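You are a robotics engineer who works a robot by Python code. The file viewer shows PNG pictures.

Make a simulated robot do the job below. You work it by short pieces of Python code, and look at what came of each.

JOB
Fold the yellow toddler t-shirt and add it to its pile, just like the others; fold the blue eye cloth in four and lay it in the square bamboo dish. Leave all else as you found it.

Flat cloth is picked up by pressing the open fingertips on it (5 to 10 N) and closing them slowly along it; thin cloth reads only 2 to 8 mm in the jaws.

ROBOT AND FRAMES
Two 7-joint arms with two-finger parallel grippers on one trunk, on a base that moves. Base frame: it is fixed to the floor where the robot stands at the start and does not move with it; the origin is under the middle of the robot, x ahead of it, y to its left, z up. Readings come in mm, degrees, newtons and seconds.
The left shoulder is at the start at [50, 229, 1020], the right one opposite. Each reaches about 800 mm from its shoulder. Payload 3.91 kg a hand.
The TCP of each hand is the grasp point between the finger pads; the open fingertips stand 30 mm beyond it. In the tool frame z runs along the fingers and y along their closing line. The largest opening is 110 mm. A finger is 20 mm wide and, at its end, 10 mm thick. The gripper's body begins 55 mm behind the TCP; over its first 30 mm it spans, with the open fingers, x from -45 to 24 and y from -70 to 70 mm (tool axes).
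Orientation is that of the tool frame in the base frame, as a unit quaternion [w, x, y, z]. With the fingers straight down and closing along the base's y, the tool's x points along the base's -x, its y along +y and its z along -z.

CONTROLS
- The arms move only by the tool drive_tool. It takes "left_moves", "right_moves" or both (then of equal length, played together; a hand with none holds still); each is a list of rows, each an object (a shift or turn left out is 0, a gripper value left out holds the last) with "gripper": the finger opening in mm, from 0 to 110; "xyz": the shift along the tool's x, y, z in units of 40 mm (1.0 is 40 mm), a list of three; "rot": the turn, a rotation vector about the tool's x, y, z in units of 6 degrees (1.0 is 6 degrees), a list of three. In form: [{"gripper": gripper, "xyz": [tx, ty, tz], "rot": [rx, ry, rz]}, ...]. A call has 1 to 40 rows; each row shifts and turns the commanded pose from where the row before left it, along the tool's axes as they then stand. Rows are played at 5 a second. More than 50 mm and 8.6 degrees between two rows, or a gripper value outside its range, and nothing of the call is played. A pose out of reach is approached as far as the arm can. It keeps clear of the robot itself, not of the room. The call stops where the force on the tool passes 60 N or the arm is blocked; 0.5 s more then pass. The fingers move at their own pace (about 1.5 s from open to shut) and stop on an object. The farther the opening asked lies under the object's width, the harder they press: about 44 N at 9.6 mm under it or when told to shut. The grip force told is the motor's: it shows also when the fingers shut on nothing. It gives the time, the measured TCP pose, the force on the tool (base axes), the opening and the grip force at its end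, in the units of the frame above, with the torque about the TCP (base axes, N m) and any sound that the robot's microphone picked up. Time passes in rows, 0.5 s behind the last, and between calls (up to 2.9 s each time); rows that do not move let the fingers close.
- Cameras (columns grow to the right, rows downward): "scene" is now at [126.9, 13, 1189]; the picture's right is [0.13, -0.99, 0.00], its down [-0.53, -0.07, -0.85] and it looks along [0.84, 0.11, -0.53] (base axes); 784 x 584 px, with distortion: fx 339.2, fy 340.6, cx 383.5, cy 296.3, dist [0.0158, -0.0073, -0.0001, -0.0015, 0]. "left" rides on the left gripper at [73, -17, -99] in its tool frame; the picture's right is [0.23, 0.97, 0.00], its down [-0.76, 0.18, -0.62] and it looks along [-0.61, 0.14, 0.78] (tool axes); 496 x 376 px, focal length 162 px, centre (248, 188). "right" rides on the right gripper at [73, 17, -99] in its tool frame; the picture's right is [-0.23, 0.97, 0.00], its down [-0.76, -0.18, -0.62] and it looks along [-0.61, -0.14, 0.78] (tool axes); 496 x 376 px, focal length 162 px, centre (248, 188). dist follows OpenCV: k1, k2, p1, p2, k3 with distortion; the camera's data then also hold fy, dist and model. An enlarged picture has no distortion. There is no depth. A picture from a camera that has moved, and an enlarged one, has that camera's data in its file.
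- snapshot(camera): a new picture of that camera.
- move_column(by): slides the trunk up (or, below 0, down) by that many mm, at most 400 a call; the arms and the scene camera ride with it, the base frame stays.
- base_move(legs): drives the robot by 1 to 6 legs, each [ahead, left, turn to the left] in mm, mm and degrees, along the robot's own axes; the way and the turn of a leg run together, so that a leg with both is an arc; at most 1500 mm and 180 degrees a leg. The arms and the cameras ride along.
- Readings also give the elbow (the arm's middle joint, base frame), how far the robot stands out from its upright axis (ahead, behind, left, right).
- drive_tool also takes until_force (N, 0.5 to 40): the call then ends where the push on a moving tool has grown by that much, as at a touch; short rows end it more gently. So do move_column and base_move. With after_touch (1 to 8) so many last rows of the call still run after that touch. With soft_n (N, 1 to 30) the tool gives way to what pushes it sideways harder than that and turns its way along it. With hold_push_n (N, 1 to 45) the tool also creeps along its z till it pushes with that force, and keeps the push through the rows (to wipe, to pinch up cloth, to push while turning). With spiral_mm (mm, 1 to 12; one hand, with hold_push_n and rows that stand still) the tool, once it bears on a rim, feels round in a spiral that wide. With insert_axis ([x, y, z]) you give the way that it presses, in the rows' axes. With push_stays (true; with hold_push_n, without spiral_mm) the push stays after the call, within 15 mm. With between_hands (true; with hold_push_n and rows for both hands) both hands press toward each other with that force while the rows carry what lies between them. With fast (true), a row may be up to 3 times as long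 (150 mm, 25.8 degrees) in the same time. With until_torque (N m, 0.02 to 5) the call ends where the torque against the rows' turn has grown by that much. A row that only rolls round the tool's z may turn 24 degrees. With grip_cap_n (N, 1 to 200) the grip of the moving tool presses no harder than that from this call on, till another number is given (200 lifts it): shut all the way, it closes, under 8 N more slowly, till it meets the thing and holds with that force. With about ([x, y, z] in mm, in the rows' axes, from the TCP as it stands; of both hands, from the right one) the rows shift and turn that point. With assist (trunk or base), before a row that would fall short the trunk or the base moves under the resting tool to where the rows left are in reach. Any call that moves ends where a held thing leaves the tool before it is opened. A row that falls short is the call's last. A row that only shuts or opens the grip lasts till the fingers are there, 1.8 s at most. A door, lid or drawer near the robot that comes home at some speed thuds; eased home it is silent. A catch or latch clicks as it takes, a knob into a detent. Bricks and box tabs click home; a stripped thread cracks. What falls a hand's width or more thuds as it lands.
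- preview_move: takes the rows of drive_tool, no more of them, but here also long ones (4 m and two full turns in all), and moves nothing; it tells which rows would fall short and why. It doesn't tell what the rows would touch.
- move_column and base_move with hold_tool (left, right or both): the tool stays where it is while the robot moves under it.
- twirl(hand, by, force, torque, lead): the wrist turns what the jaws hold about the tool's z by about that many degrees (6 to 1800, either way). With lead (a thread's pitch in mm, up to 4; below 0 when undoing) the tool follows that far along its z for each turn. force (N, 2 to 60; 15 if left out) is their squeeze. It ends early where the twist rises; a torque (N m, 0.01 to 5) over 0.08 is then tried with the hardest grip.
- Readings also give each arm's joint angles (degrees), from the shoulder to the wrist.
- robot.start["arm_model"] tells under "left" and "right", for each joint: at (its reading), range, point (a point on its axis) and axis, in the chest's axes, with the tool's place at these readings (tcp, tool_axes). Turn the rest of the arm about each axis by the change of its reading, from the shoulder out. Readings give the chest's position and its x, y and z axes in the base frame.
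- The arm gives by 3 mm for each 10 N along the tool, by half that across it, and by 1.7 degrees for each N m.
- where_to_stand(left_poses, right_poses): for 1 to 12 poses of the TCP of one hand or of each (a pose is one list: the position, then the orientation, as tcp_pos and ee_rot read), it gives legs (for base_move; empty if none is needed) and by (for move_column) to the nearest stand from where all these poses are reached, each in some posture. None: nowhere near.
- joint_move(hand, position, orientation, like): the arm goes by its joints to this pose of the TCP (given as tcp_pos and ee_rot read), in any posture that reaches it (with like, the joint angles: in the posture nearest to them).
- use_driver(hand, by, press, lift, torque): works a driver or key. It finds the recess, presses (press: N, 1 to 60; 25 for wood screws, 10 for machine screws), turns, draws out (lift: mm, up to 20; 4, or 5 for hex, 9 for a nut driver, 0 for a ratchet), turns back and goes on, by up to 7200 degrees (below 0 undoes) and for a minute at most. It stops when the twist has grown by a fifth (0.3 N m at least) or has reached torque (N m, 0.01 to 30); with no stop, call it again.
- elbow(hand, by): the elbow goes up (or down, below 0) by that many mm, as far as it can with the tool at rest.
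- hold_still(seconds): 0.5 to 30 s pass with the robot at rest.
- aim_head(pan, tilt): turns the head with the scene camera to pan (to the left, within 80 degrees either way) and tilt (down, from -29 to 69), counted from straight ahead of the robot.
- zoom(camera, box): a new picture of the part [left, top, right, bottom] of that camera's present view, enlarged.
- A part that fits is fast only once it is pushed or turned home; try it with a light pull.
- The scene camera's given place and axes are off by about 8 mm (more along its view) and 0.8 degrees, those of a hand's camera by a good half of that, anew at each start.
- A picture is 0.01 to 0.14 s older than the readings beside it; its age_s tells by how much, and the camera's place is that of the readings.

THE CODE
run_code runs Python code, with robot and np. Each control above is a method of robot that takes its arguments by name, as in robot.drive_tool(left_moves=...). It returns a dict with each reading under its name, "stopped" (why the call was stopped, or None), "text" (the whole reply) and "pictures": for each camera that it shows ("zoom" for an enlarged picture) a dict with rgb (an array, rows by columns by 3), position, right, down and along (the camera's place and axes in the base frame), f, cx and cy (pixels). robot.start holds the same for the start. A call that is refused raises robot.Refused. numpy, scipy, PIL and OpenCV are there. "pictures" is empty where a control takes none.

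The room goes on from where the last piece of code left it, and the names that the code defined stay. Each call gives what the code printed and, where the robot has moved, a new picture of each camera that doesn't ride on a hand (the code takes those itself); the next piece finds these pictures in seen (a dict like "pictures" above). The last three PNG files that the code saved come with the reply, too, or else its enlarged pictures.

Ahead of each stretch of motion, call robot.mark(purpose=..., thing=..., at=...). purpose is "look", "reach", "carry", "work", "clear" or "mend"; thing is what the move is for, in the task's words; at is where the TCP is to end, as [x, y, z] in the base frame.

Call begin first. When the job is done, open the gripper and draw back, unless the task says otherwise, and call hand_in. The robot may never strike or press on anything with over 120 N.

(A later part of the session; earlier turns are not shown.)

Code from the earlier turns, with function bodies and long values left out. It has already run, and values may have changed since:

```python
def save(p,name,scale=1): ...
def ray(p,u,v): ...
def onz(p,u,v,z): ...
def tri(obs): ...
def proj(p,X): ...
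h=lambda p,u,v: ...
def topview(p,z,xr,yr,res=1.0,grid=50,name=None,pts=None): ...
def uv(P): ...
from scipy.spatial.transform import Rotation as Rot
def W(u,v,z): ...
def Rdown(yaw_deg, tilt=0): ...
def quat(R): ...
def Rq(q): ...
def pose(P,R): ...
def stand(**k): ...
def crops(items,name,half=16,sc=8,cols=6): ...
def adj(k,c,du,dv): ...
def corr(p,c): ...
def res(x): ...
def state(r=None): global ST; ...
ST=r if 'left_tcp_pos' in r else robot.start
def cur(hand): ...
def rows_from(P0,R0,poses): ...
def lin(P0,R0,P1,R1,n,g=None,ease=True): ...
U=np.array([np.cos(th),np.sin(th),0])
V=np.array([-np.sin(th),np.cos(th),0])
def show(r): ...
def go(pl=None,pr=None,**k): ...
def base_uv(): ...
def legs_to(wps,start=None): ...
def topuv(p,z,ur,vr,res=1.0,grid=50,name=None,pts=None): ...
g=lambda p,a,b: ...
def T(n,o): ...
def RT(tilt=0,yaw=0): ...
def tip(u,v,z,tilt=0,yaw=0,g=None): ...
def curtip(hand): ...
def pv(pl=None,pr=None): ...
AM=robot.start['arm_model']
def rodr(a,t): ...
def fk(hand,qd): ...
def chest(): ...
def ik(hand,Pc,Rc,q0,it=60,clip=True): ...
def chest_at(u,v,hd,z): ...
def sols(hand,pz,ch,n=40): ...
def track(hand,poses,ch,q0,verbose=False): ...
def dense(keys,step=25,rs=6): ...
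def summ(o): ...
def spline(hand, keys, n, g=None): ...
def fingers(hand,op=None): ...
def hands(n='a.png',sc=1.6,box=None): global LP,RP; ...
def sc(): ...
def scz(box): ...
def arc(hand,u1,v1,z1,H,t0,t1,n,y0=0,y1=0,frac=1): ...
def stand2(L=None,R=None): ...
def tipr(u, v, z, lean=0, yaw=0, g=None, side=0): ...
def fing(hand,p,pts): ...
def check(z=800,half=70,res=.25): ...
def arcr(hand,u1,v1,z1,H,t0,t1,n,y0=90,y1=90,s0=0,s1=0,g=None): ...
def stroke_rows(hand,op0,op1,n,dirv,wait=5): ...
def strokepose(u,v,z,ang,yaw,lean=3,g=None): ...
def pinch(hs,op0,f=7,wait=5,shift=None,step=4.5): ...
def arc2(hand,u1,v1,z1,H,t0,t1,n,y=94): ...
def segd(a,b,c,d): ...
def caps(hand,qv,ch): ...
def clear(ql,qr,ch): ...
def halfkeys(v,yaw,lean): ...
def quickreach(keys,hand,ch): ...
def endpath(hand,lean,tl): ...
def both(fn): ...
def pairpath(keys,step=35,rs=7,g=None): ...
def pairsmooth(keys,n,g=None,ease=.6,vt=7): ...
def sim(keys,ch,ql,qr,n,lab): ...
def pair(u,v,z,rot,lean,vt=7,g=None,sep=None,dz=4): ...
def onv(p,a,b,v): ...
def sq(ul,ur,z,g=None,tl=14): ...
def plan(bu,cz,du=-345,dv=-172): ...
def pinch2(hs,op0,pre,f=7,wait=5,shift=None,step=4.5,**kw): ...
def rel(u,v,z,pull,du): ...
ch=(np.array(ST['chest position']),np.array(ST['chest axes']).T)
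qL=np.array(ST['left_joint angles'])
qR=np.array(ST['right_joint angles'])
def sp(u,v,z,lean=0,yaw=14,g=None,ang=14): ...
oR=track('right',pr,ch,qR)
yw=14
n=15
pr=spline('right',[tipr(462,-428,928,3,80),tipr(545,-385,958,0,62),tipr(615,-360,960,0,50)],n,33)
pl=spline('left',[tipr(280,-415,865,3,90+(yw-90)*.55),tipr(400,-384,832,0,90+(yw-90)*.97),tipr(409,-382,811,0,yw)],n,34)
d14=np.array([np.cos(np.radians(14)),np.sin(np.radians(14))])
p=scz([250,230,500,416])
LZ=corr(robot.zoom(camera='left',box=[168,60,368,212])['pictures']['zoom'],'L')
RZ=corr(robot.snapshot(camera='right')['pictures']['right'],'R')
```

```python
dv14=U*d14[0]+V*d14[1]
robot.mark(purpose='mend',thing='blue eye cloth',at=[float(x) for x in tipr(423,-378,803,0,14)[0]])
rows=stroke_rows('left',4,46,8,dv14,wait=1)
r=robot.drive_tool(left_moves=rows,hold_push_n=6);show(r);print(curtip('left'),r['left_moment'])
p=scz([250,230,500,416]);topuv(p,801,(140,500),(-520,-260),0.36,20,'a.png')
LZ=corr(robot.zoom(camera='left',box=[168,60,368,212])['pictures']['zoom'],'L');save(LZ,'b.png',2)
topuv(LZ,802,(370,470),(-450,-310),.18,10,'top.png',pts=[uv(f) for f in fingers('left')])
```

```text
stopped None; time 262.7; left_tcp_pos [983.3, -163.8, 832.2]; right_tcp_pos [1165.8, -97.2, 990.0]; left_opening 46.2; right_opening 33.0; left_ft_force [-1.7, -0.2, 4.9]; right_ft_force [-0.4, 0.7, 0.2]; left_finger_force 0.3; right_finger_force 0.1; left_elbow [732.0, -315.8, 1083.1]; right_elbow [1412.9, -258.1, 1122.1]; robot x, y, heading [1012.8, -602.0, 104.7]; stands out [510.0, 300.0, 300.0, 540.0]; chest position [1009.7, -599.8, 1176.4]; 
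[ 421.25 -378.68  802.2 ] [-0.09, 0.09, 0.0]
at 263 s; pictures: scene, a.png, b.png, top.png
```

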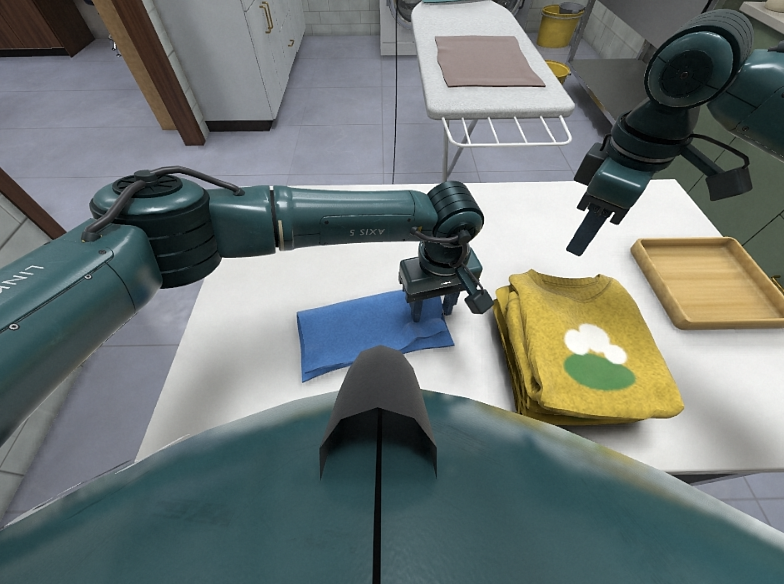

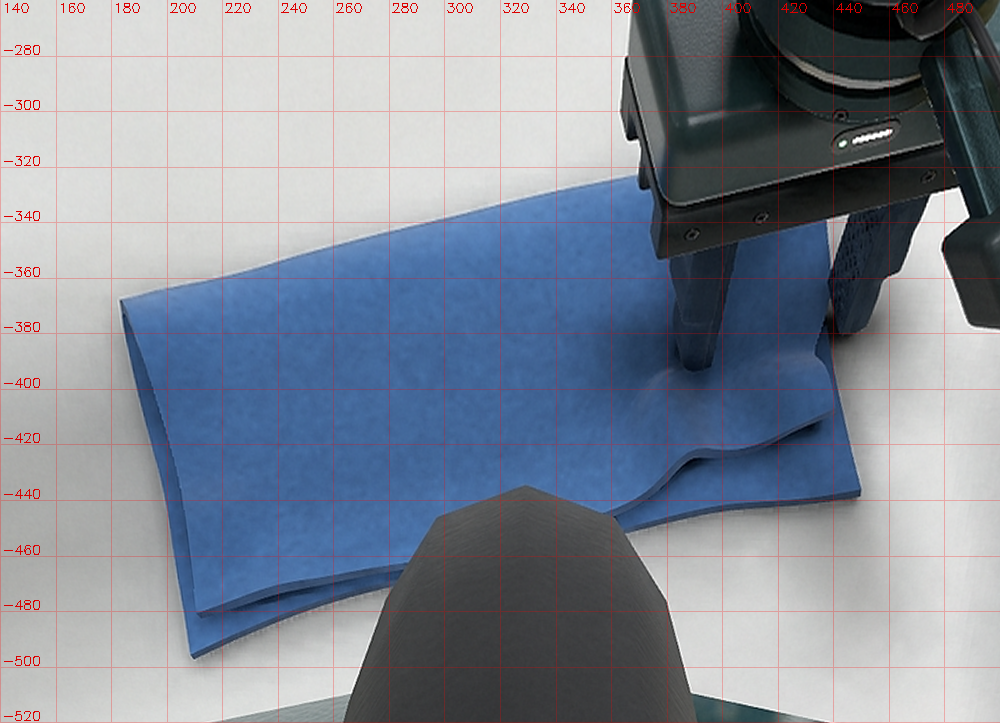

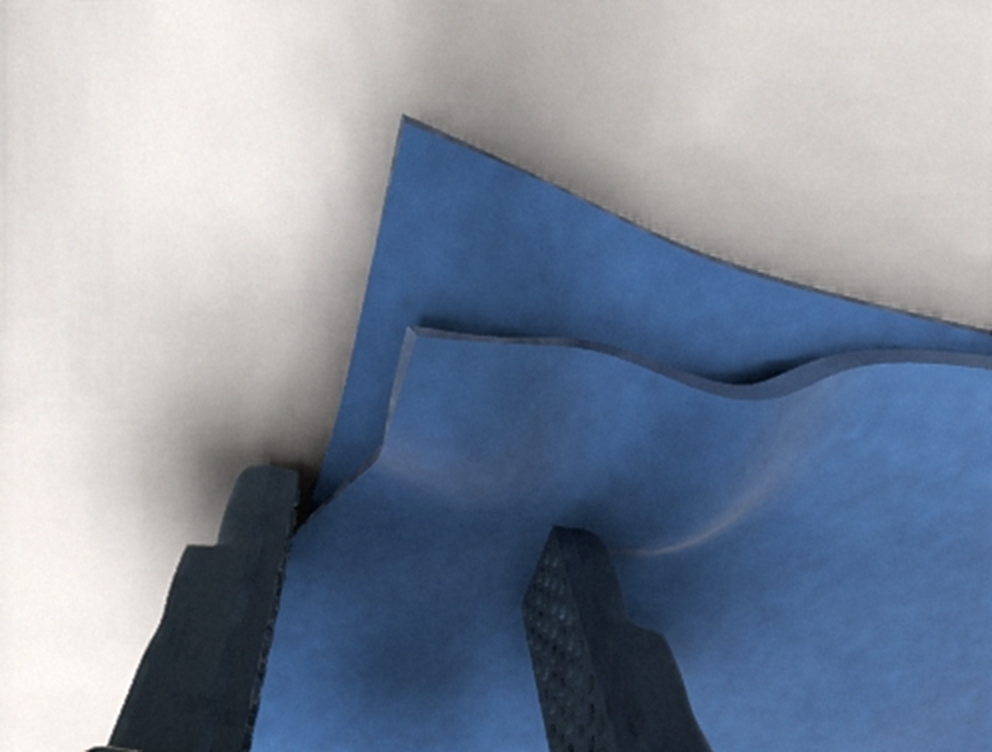

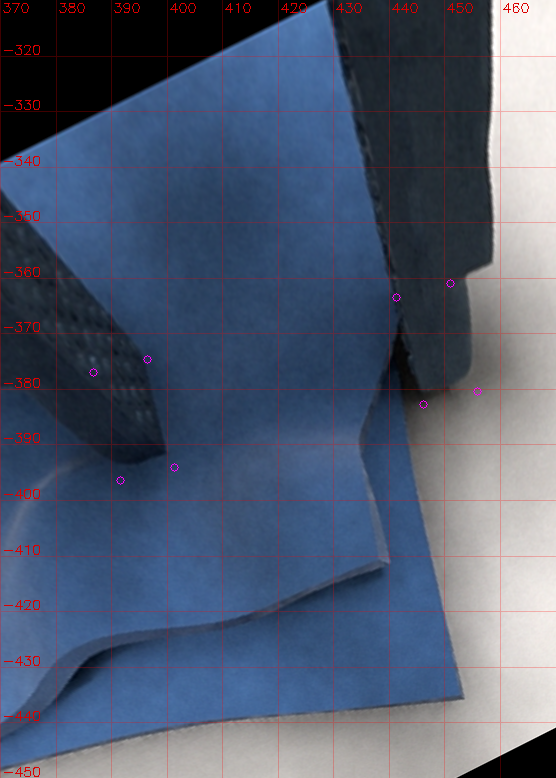

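```python
ZZ=np.array([0,0,1.])
def scoop(hand,dv,op0,seq):
    # seq: (extra lean, opening); the inner finger's tip edge stays where it is
    P0,R0=cur(hand);yo=R0[:,1]*np.sign(R0[:,1]@dv);Pp=P0+30*R0[:,2]-yo*op0/2;o=[]
    ax=np.cross(ZZ,dv)
    for th,op,g in seq:
        Q=Rot.from_rotvec(ax*np.radians(th)).as_matrix();R=Q@R0
        o.append((Pp+Q@yo*op/2-30*R[:,2],R,g))
    return o
def leanof(hand,dv):
    R=cur(hand)[1];yo=R[:,1]*np.sign(R[:,1]@dv);return -np.degrees(np.arcsin(yo[2]))
print('lean now',leanof('left',dv14),'roll',np.degrees(np.arcsin(cur('left')[1][2,0])))
l0=leanof('left',dv14)
pl=scoop('left',dv14,46,[(3-l0/2,46,None),(5.6-l0,46,None),(5.6-l0,46,None),(5.6-l0,46,None)])
print([uv(P+30*R[:,2]).round(1) for P,R,g in pl],[uv(P).round(1) for P,R,g in pl])
robot.mark(purpose='work',thing='blue eye cloth',at=[float(x) for x in pl[-1][0]])
r=go(pl,None,hold_push_n=10);show(r);print(curtip('left'),r['left_moment'],leanof('left',dv14))
F=np.array(r['left_ft_force']);M=np.array(r['left_moment']);ax=np.cross(dv14,ZZ)
print('Fd',F@dv14,'Fz',F[2],'M',M@ax)
LZ=corr(robot.zoom(camera='left',box=[168,60,368,212])['pictures']['zoom'],'L');save(LZ,'b.png',2)
p=scz([380,270,480,345]);save(p,'a.png',1.2)
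```

```text
lean now 0.09872399767690017 roll 0.058248286460528674
[array([ 421.2, -378.7,  801. ]), array([ 421.1, -378.7,  800. ]), array([ 421.1, -378.7,  800. ]), array([ 421.1, -378.7,  800. ])] [array([ 422.8, -378.3,  831. ]), array([ 424. , -378. ,  829.9]), array([ 424. , -378. ,  829.9]), array([ 424. , -378. ,  829.9])]
stopped None; time 263.8; left_tcp_pos [986.2, -161.9, 831.3]; right_tcp_pos [1165.9, -97.3, 989.8]; left_opening 45.9; right_opening 33.0; left_ft_force [-1.6, 0.0, 10.5]; right_ft_force [-0.2, 0.8, 0.2]; left_finger_force 0.0; right_finger_force 0.1; left_elbow [755.0, -312.1, 1085.9]; right_elbow [1413.8, -258.1, 1122.2]; robot x, y, heading [1012.9, -601.9, 104.7]; stands out [510.0, 300.0, 300.0, 540.0]; chest position [1009.8, -599.8, 1176.4]; 
[ 421.9  -378.16  801.43] [0.12, -0.07, 0.02] 5.249093586738465
Fd -1.4004895569290856 Fz 10.5 M 0.11929975714276188
at 264 s; pictures: scene, b.png, a.png
```

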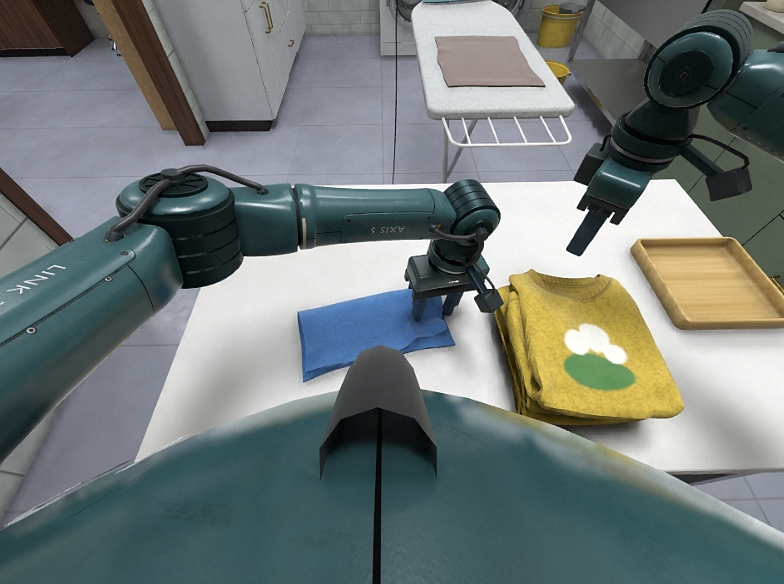

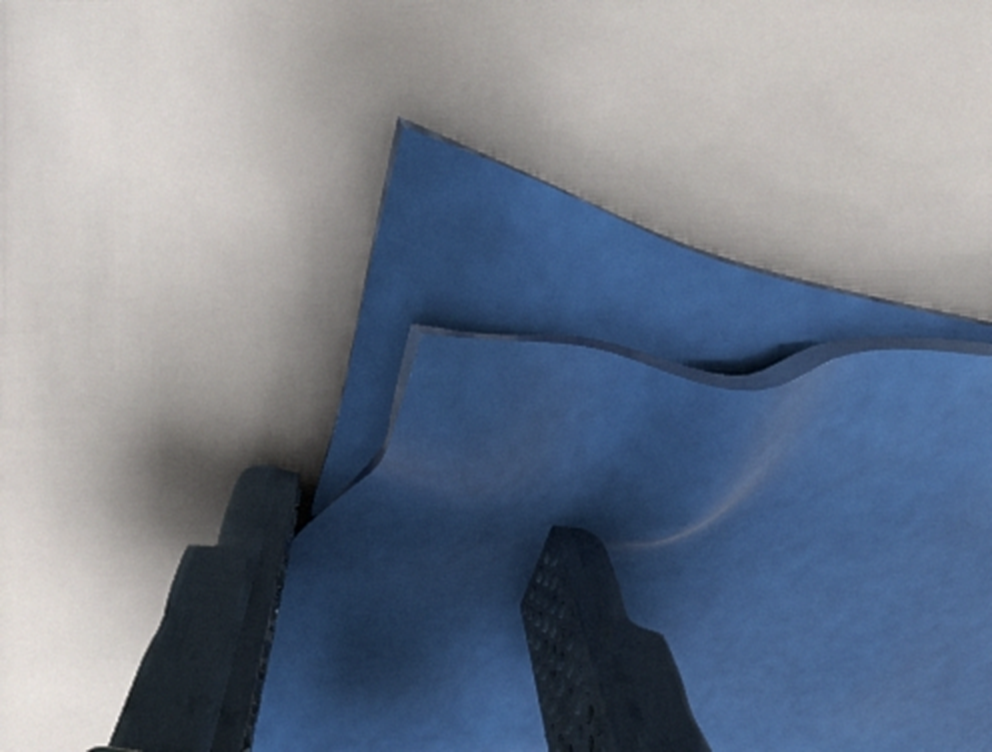

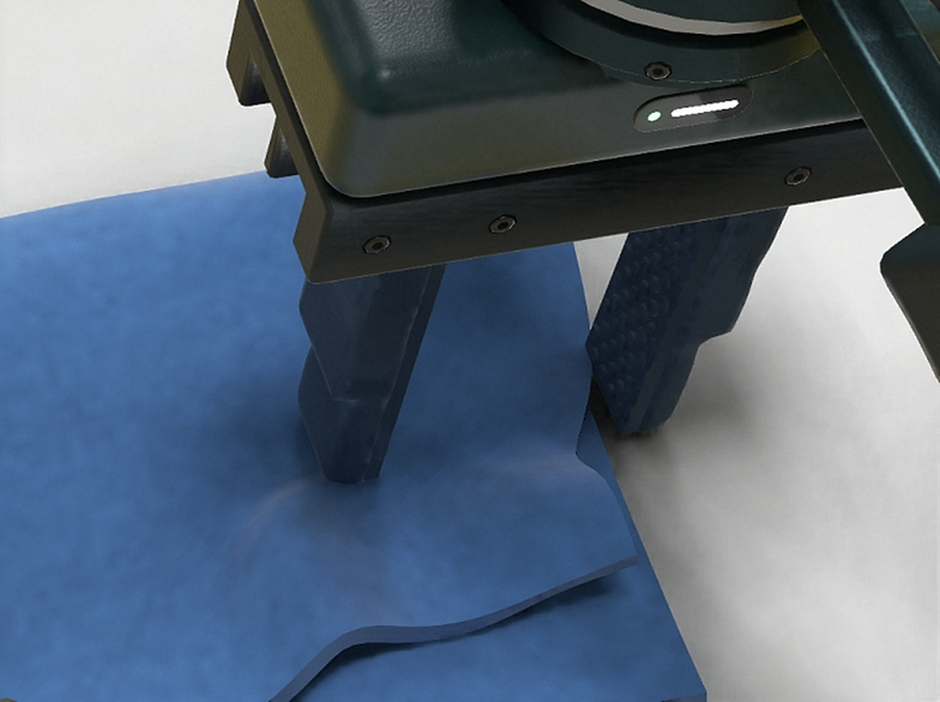

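```python
ops=[44,41,37,33,29,25,21,17,13,9,6,6,6,6]
gs=[None,42,38,34,30,26,22,18,14,10,6,0,0,0]
seq=[(min(12.5,np.degrees(np.arcsin(4.4/(o+10))))-5.6,o,g) for o,g in zip(ops,gs)]
pl=scoop('left',dv14,46,seq)
robot.mark(purpose='work',thing='blue eye cloth',at=[float(x) for x in pl[-1][0]])
r=go(pl,None,hold_push_n=10);show(r);print(curtip('left'),r['left_moment'],leanof('left',dv14))
LZ=corr(robot.zoom(camera='left',box=[168,60,368,212])['pictures']['zoom'],'L');save(LZ,'b.png',2)
p=scz([250,230,500,416]);topuv(p,801,(140,500),(-520,-260),0.36,20,'a.png')
```

```text
stopped None; time 266.8; left_tcp_pos [973.3, -169.6, 829.0]; right_tcp_pos [1166.0, -97.4, 990.1]; left_opening 10.5; right_opening 33.0; left_ft_force [2.0, 0.5, 10.3]; right_ft_force [-0.3, 0.7, 0.1]; left_finger_force 27.3; right_finger_force 0.1; left_elbow [767.0, -310.9, 1088.0]; right_elbow [1413.0, -258.0, 1122.0]; robot x, y, heading [1012.9, -602.0, 104.7]; stands out [510.0, 300.0, 300.0, 540.0]; chest position [1009.9, -600.4, 1176.4]; 
[ 403.79 -383.21  799.72] [0.01, 0.02, 0.01] 12.563059754802026
at 267 s; pictures: scene, b.png, a.png
```

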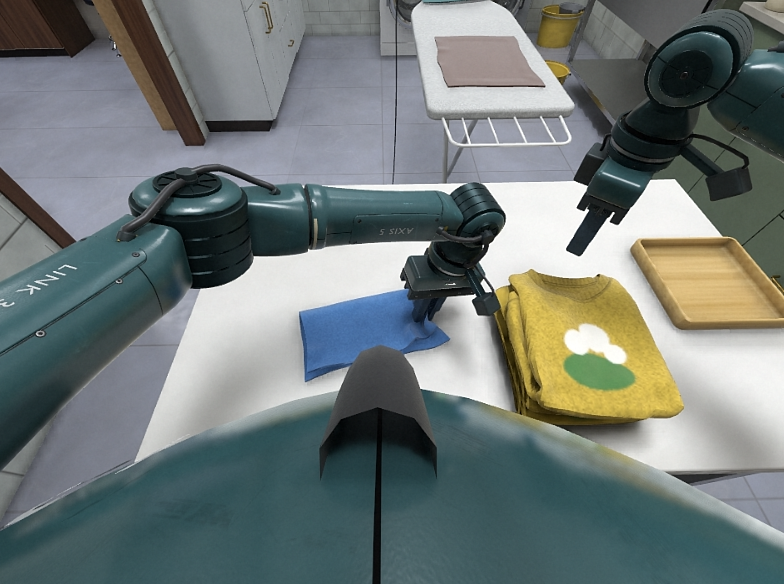

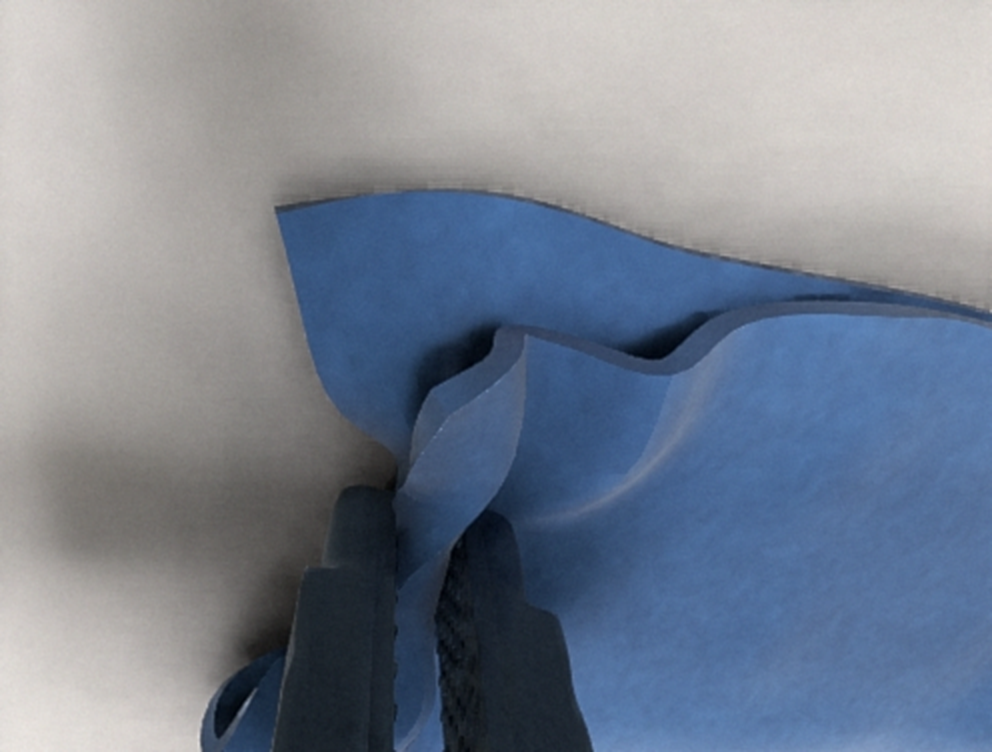

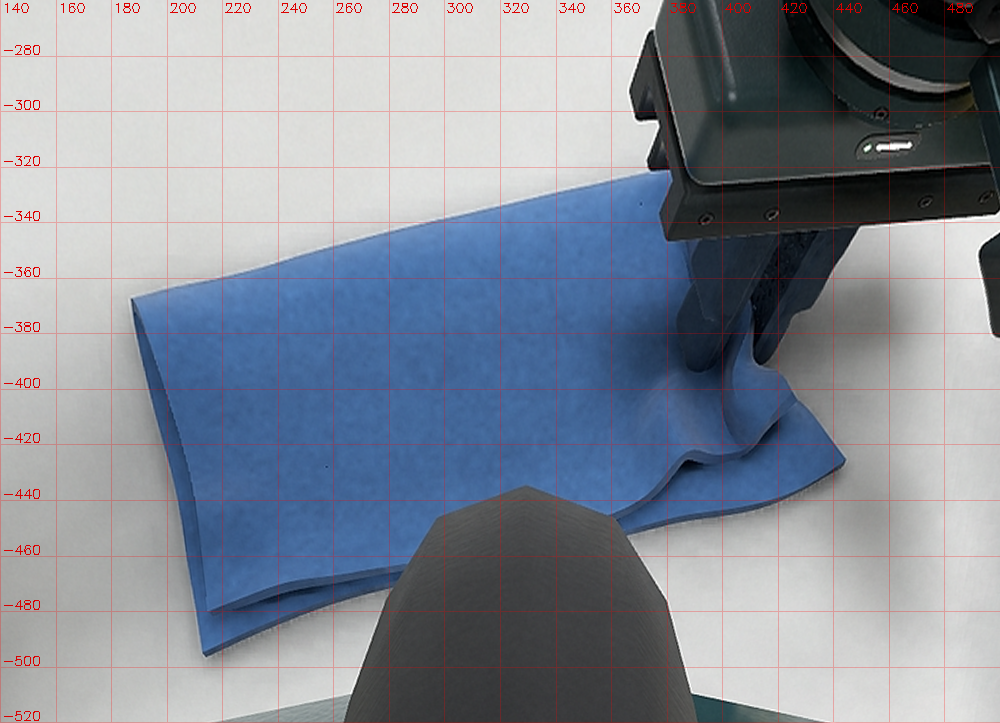

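```python
def arcd(hand,u1,v1,z1,H,l0,l1,n,ang=14,yaw=14,g=None):
    a=curtip(hand);o=[]
    for i in range(1,n+1):
        t=i/n;t=.5*t+.5*(3*t*t-2*t**3);ph=np.pi*t;s=(1-np.cos(ph))/2;s=.8*s+.2*t
        o.append(sp(a[0]+(u1-a[0])*s,a[1]+(v1-a[1])*s,a[2]+(z1-a[2])*s+H*np.sin(ph),l0+(l1-l0)*t,yaw,g,ang))
    return o
pl=arcd('left',252,-420.5,824,62,-12.5,36,15,g=0)
robot.mark(purpose='work',thing='blue eye cloth',at=[float(x) for x in pl[-1][0]])
if 'every row' in pv(pl,None):
    r=go(pl,None,grip_cap_n=35);show(r);print(curtip('left'))
    p=scz([250,230,500,416]);topuv(p,803,(140,420),(-520,-280),0.28,20,'a.png')
    LZ=corr(robot.zoom(camera='left',box=[138,50,378,232])['pictures']['zoom'],'L');save(LZ,'b.png',2)
    RZ=corr(robot.zoom(camera='right',box=[330,130,496,256])['pictures']['zoom'],'R');save(RZ,'c.png',1.6)
```

```text
every row is in reach
stopped None; time 270.4; left_tcp_pos [813.3, -258.0, 843.9]; right_tcp_pos [1165.9, -97.0, 989.8]; left_opening 8.2; right_opening 33.0; left_ft_force [-0.2, -0.3, 1.1]; right_ft_force [-0.4, 0.7, 0.3]; left_finger_force 32.2; right_finger_force 0.1; left_elbow [500.2, -506.1, 1078.1]; right_elbow [1414.0, -258.0, 1122.0]; robot x, y, heading [1012.9, -602.0, 104.7]; stands out [510.0, 300.0, 530.0, 540.0]; chest position [1009.7, -599.6, 1176.6]; 
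[ 249.97 -421.62  819.7 ]
at 270 s; pictures: scene, a.png, b.png, c.png
```

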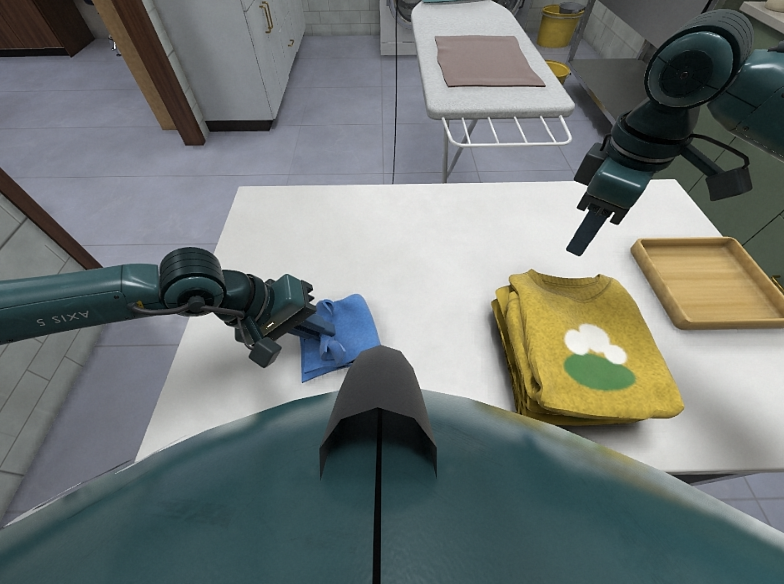

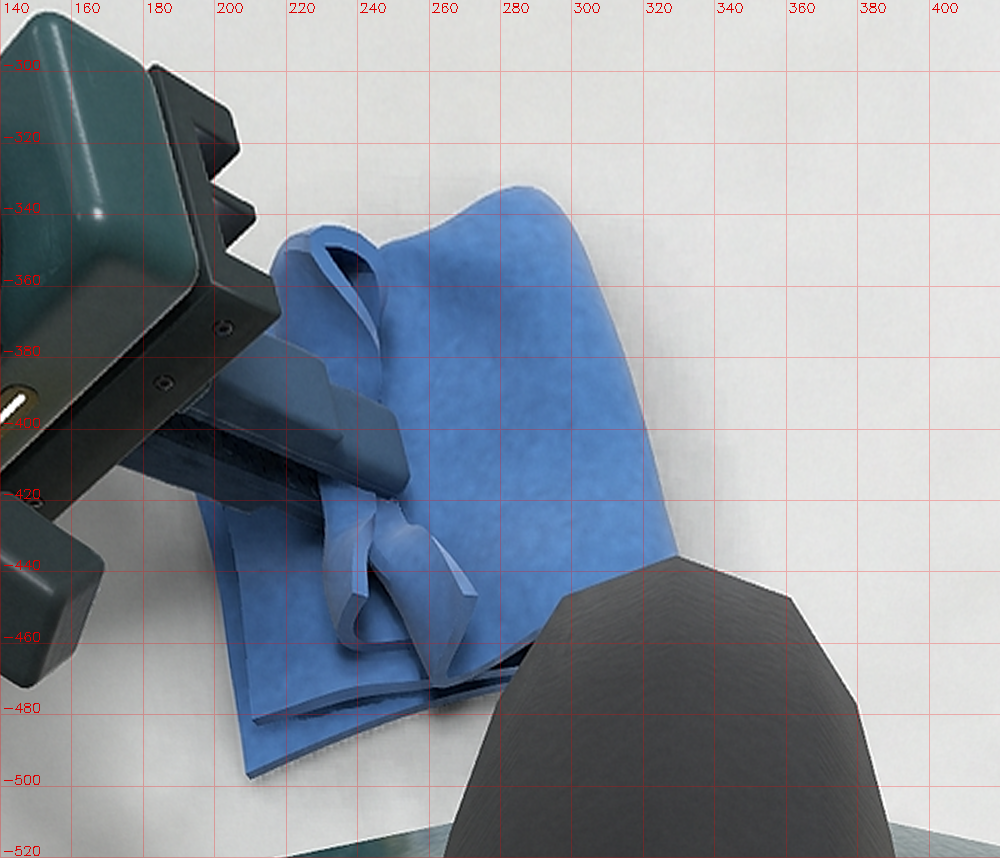

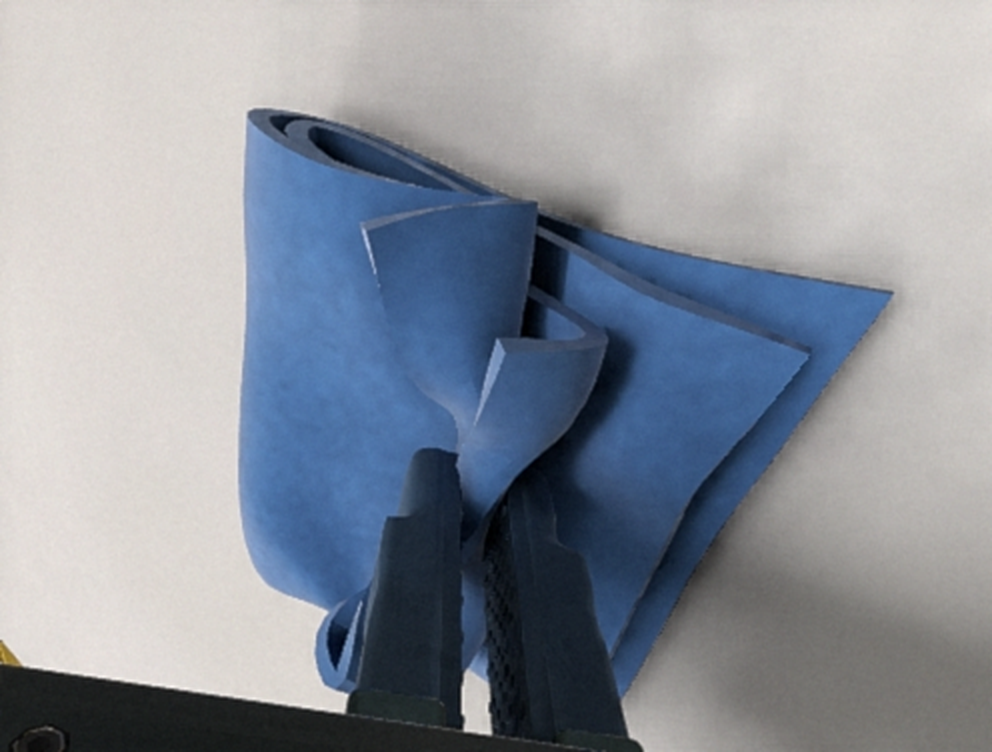

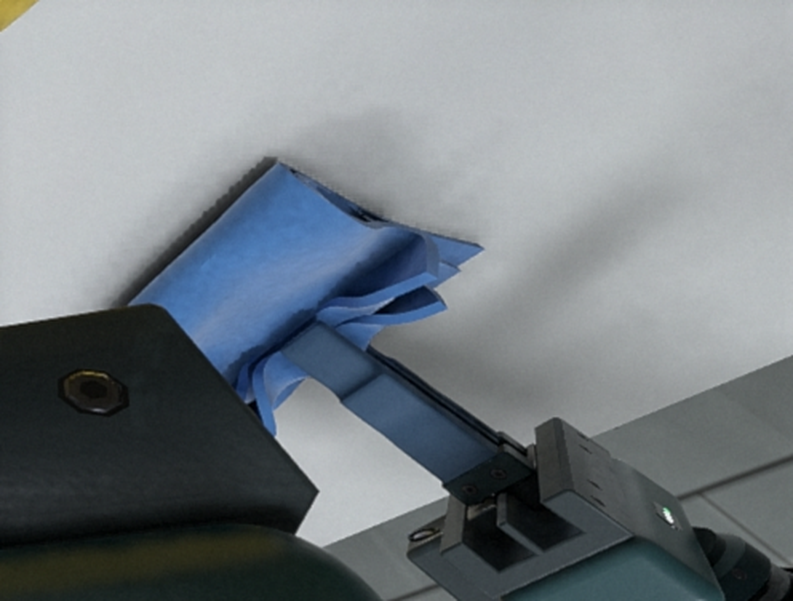

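```python
a=curtip('left')
K=[(2,1,36,0),(3,2,35,26),(6,1.5,31,26),(13,0,25,26),(22,-2,19,26),(33,-3,14,26),(45,-3,10,26),(57,-1,8,26),(70,7,6,26),(84,22,4,26),(97,42,2,26),(104,55,0,26)]
pl=[sp(a[0]-s*d14[0],a[1]-s*d14[1],a[2]+dz,l,14,g) for s,dz,l,g in K]
robot.mark(purpose='clear',thing='blue eye cloth',at=[float(x) for x in pl[-1][0]])
if 'every row' in pv(pl,None):
    r=go(pl,None);show(r);print(curtip('left'))
    p=scz([250,230,500,416]);topuv(p,805,(140,420),(-520,-280),0.28,20,'a.png')
    LZ=corr(robot.snapshot(camera='left')['pictures']['left'],'L');save(LZ,'b.png',2)
    RZ=corr(robot.zoom(camera='right',box=[330,130,496,256])['pictures']['zoom'],'R');save(RZ,'c.png',1.6)
```

```text
every row is in reach
stopped None; time 273.3; left_tcp_pos [738.6, -299.4, 904.7]; right_tcp_pos [1165.9, -96.9, 989.7]; left_opening 26.2; right_opening 33.0; left_ft_force [-0.1, 0.2, -0.2]; right_ft_force [-0.4, 0.6, 0.2]; left_finger_force 0.1; right_finger_force 0.0; left_elbow [498.0, -476.1, 1129.1]; right_elbow [1414.0, -258.0, 1122.0]; robot x, y, heading [1012.9, -602.0, 104.7]; stands out [510.0, 300.0, 520.0, 540.0]; chest position [1009.7, -599.5, 1176.5]; 
[ 149.84 -446.59  874.7 ]
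at 273 s; pictures: scene, a.png, b.png, c.png
```

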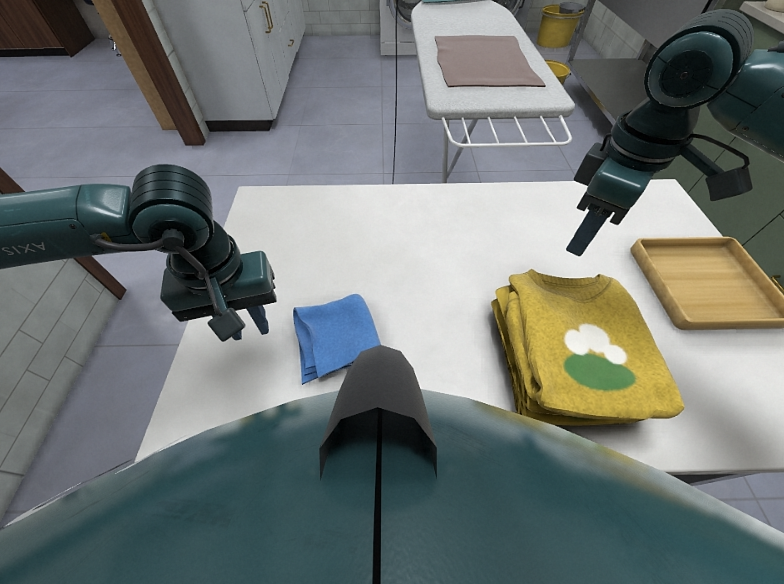

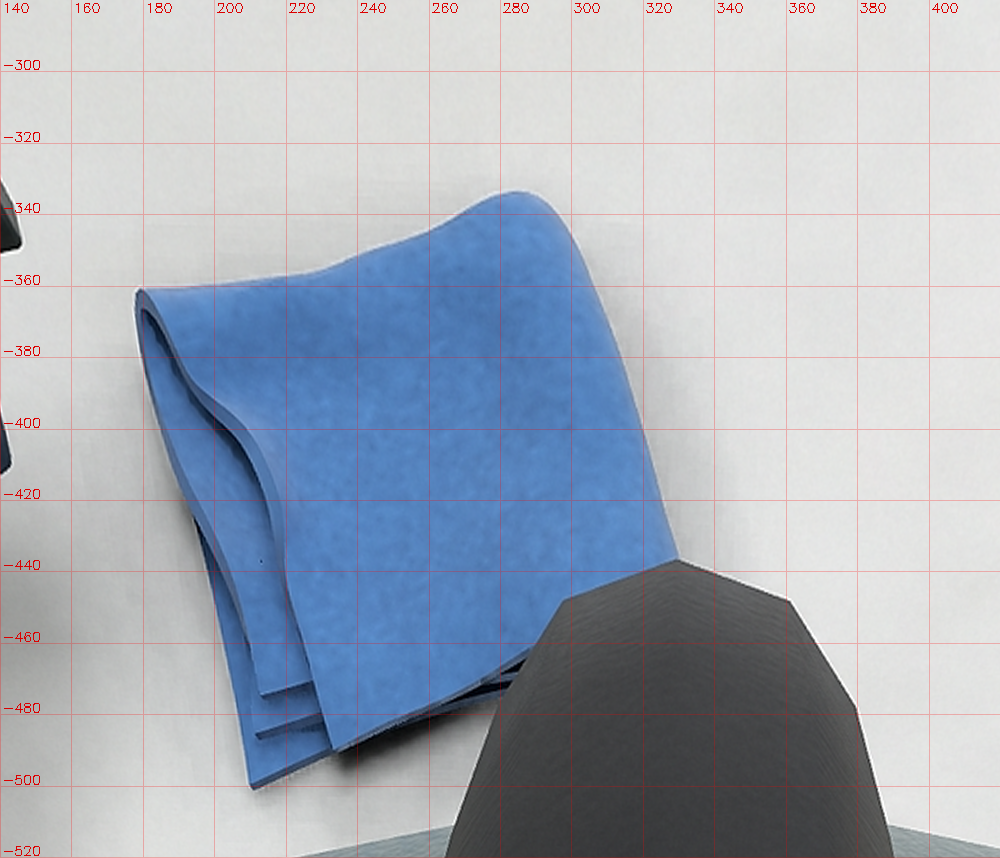

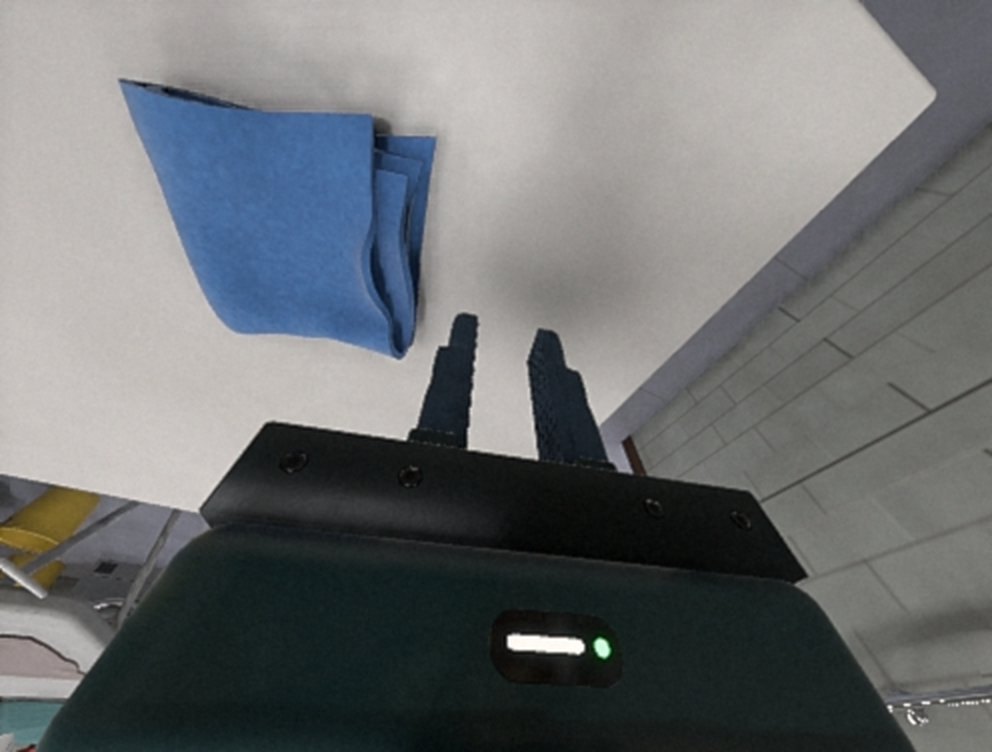

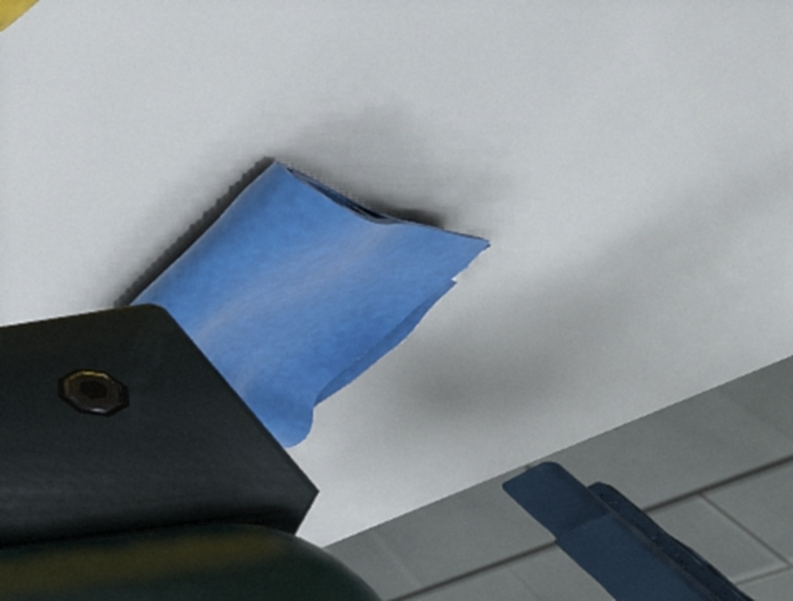

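```python
ch=(np.array(ST['chest position']),np.array(ST['chest axes']).T)
qL=np.array(ST['left_joint angles']);qR=np.array(ST['right_joint angles']);print(qR,AM['right']['range'])
print(ST["right joints allow a turn about the tool's z of"])
def cp(u,v,z,lean,ang,y0,g=None): return strokepose(u,v,z,ang,ang+y0,-lean,g)[0]
for y0 in (0,180):
    P,R=cur('right')
    keys=[(P,R,None),cp(470,-385,935,4,16,(y0+34)/2),cp(305,-405,815,12,16,y0),cp(300,-405,812,18,16,y0),cp(330,-395,960,20,10,y0),cp(450,-350,1030,20,-10,y0),cp(750,-270,1030,20,-60,y0),cp(918,-262,960,20,-90,y0),cp(918,-356,818,25,-90,y0)]
    o=track('right',dense(keys),ch,qR);print(y0,summ(o),o[-1][3].round())
p=scz([600,200,784,345]);save(p,'a.png',1.2)
topuv(p,822,(790,1060),(-450,-190),.3,20,'top.png')
RZ=corr(robot.zoom(camera='right',box=[0,0,160,121])['pictures']['zoom'],'R');save(RZ,'c.png',1.6)
```

```text
[  70.5   56.2  -64.4  105.8   81.9 -101.5   -3.9] [[-66.0, 170.0], [-23.0, 147.0], [-147.0, 147.0], [2.0, 144.0], [-164.0, 164.0], [-115.0, 115.0], [-172.0, 172.0]]
Traceback (most recent call last):
  File "code107", line 4, in <module>
    print(ST["right joints allow a turn about the tool's z of"])
          ~~^^^^^^^^^^^^^^^^^^^^^^^^^^^^^^^^^^^^^^^^^^^^^^^^^^^
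KeyError: "right joints allow a turn about the tool's z of"
at 273 s; pictures: none, as the robot has not moved
```

```python
def cp(u,v,z,lean,ang,y0,g=None): return strokepose(u,v,z,ang,ang+y0,-lean,g)[0]
for y0 in (0,180):
    P,R=cur('right')
    keys=[(P,R,None),cp(470,-385,935,4,16,(y0+34)/2),cp(305,-405,815,12,16,y0),cp(300,-405,812,18,16,y0),cp(330,-395,960,20,10,y0),cp(450,-350,1030,20,-10,y0),cp(750,-270,1030,20,-60,y0),cp(918,-262,960,20,-90,y0),cp(918,-356,818,25,-90,y0)]
    o=track('right',dense(keys),ch,qR);print(y0,summ(o),o[-1][3].round(),min(x[3][6] for x in o),max(x[3][6] for x in o))
p=scz([600,200,784,345]);save(p,'a.png',1.2)
topuv(p,822,(790,1060),(-450,-190),.3,20,'top.png')
RZ=corr(robot.zoom(camera='right',box=[0,0,160,121])['pictures']['zoom'],'R');save(RZ,'c.png',1.6)
```

```text
0 err 0.001 margin 17 j6 at 0/59 elbowz>=1086 [ 71.  84. -99.  79.  98. -37.  81.] -3.4012017434170856 82.06206790075909
180 err 0.001 margin 17 j6 at 0/70 elbowz>=1093 [ 71.  84. -99.  79.  98. -37. -99.] -122.35939971323522 -3.4012017434170856
at 273 s; pictures: a.png, top.png, c.png
```

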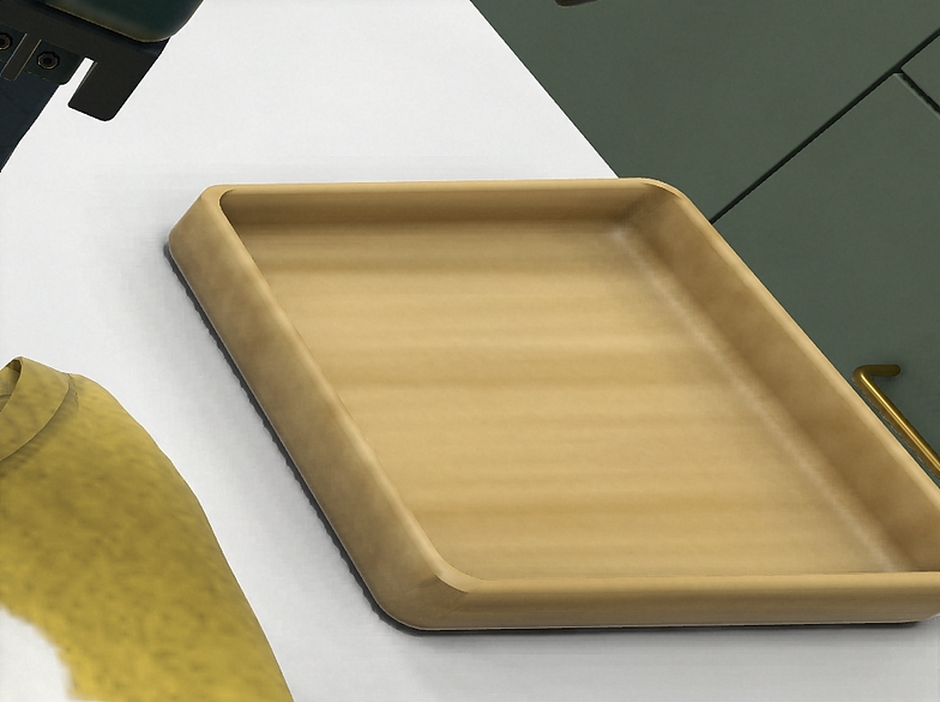

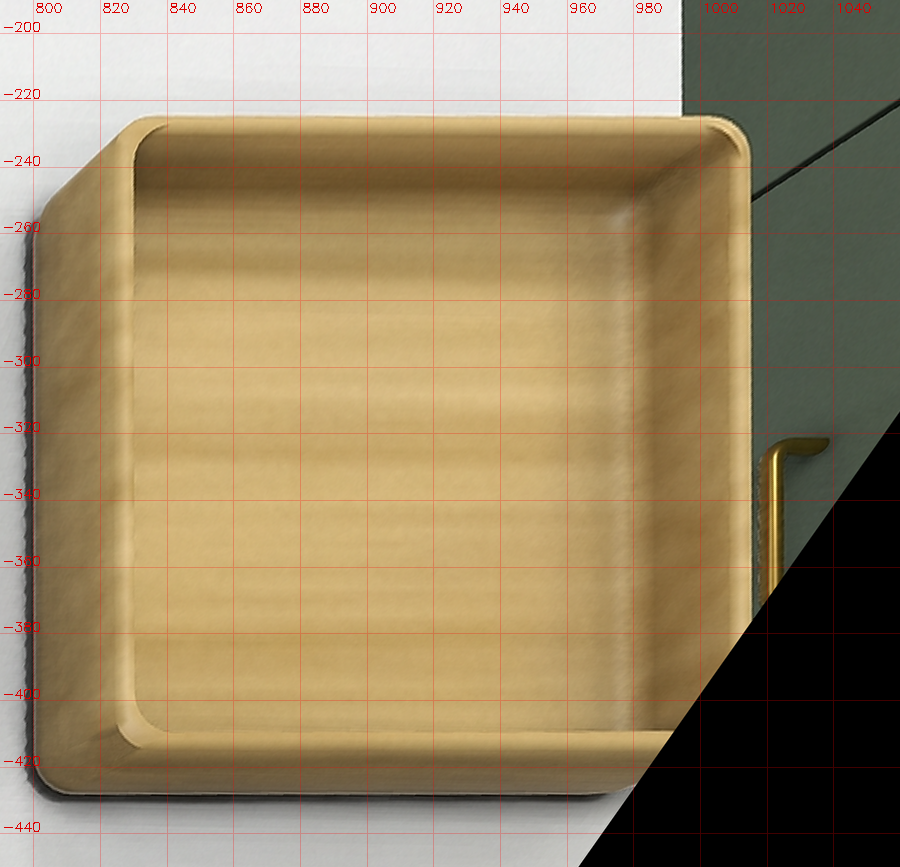

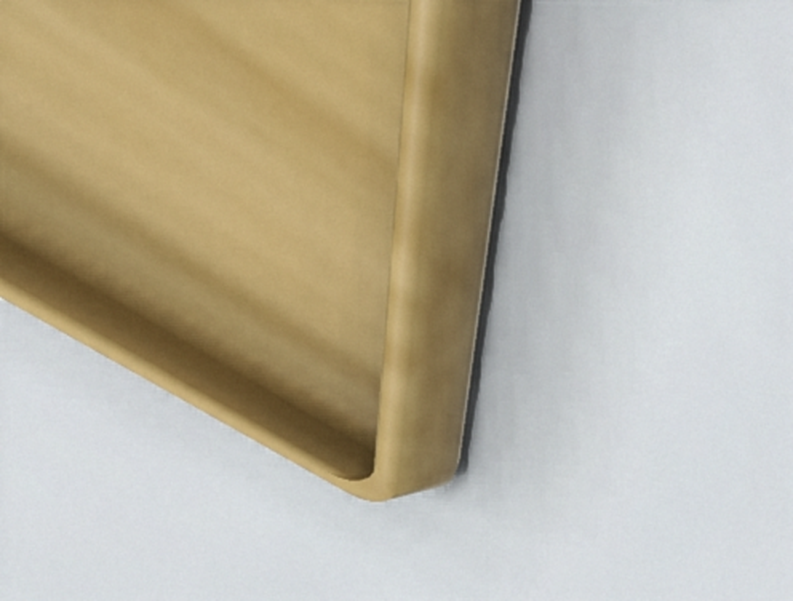

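```python
pr=spline('right',[cp(470,-382,935,5,16,16),cp(335,-397,868,11,16,2),cp(307,-400,830,12,16,0)],14,34)
robot.mark(purpose='reach',thing='blue eye cloth',at=[float(x) for x in pr[-1][0]])
if 'every row' in pv(None,pr):
    r=go(None,pr);show(r);print(curtip('right'))
    RZ=corr(robot.zoom(camera='right',box=[118,40,398,252])['pictures']['zoom'],'R');save(RZ,'b.png',2)
    topuv(RZ,810,(190,360),(-500,-320),.22,10,'top.png',pts=[uv(f) for f in fingers('right')])
```

```text
every row is in reach
stopped None; time 276.6; left_tcp_pos [738.8, -299.7, 904.4]; right_tcp_pos [884.2, -211.3, 858.7]; left_opening 26.2; right_opening 33.0; left_ft_force [-0.2, 0.2, -0.2]; right_ft_force [-0.5, 0.8, 0.3]; left_finger_force 0.0; right_finger_force 0.1; left_elbow [498.0, -474.9, 1133.1]; right_elbow [1215.1, -225.9, 1019.2]; robot x, y, heading [1012.8, -602.0, 104.7]; stands out [460.0, 300.0, 520.0, 350.0]; chest position [1009.7, -599.6, 1176.7]; 
[ 307.45 -400.74  829.33]
at 277 s; pictures: scene, b.png, top.png
```

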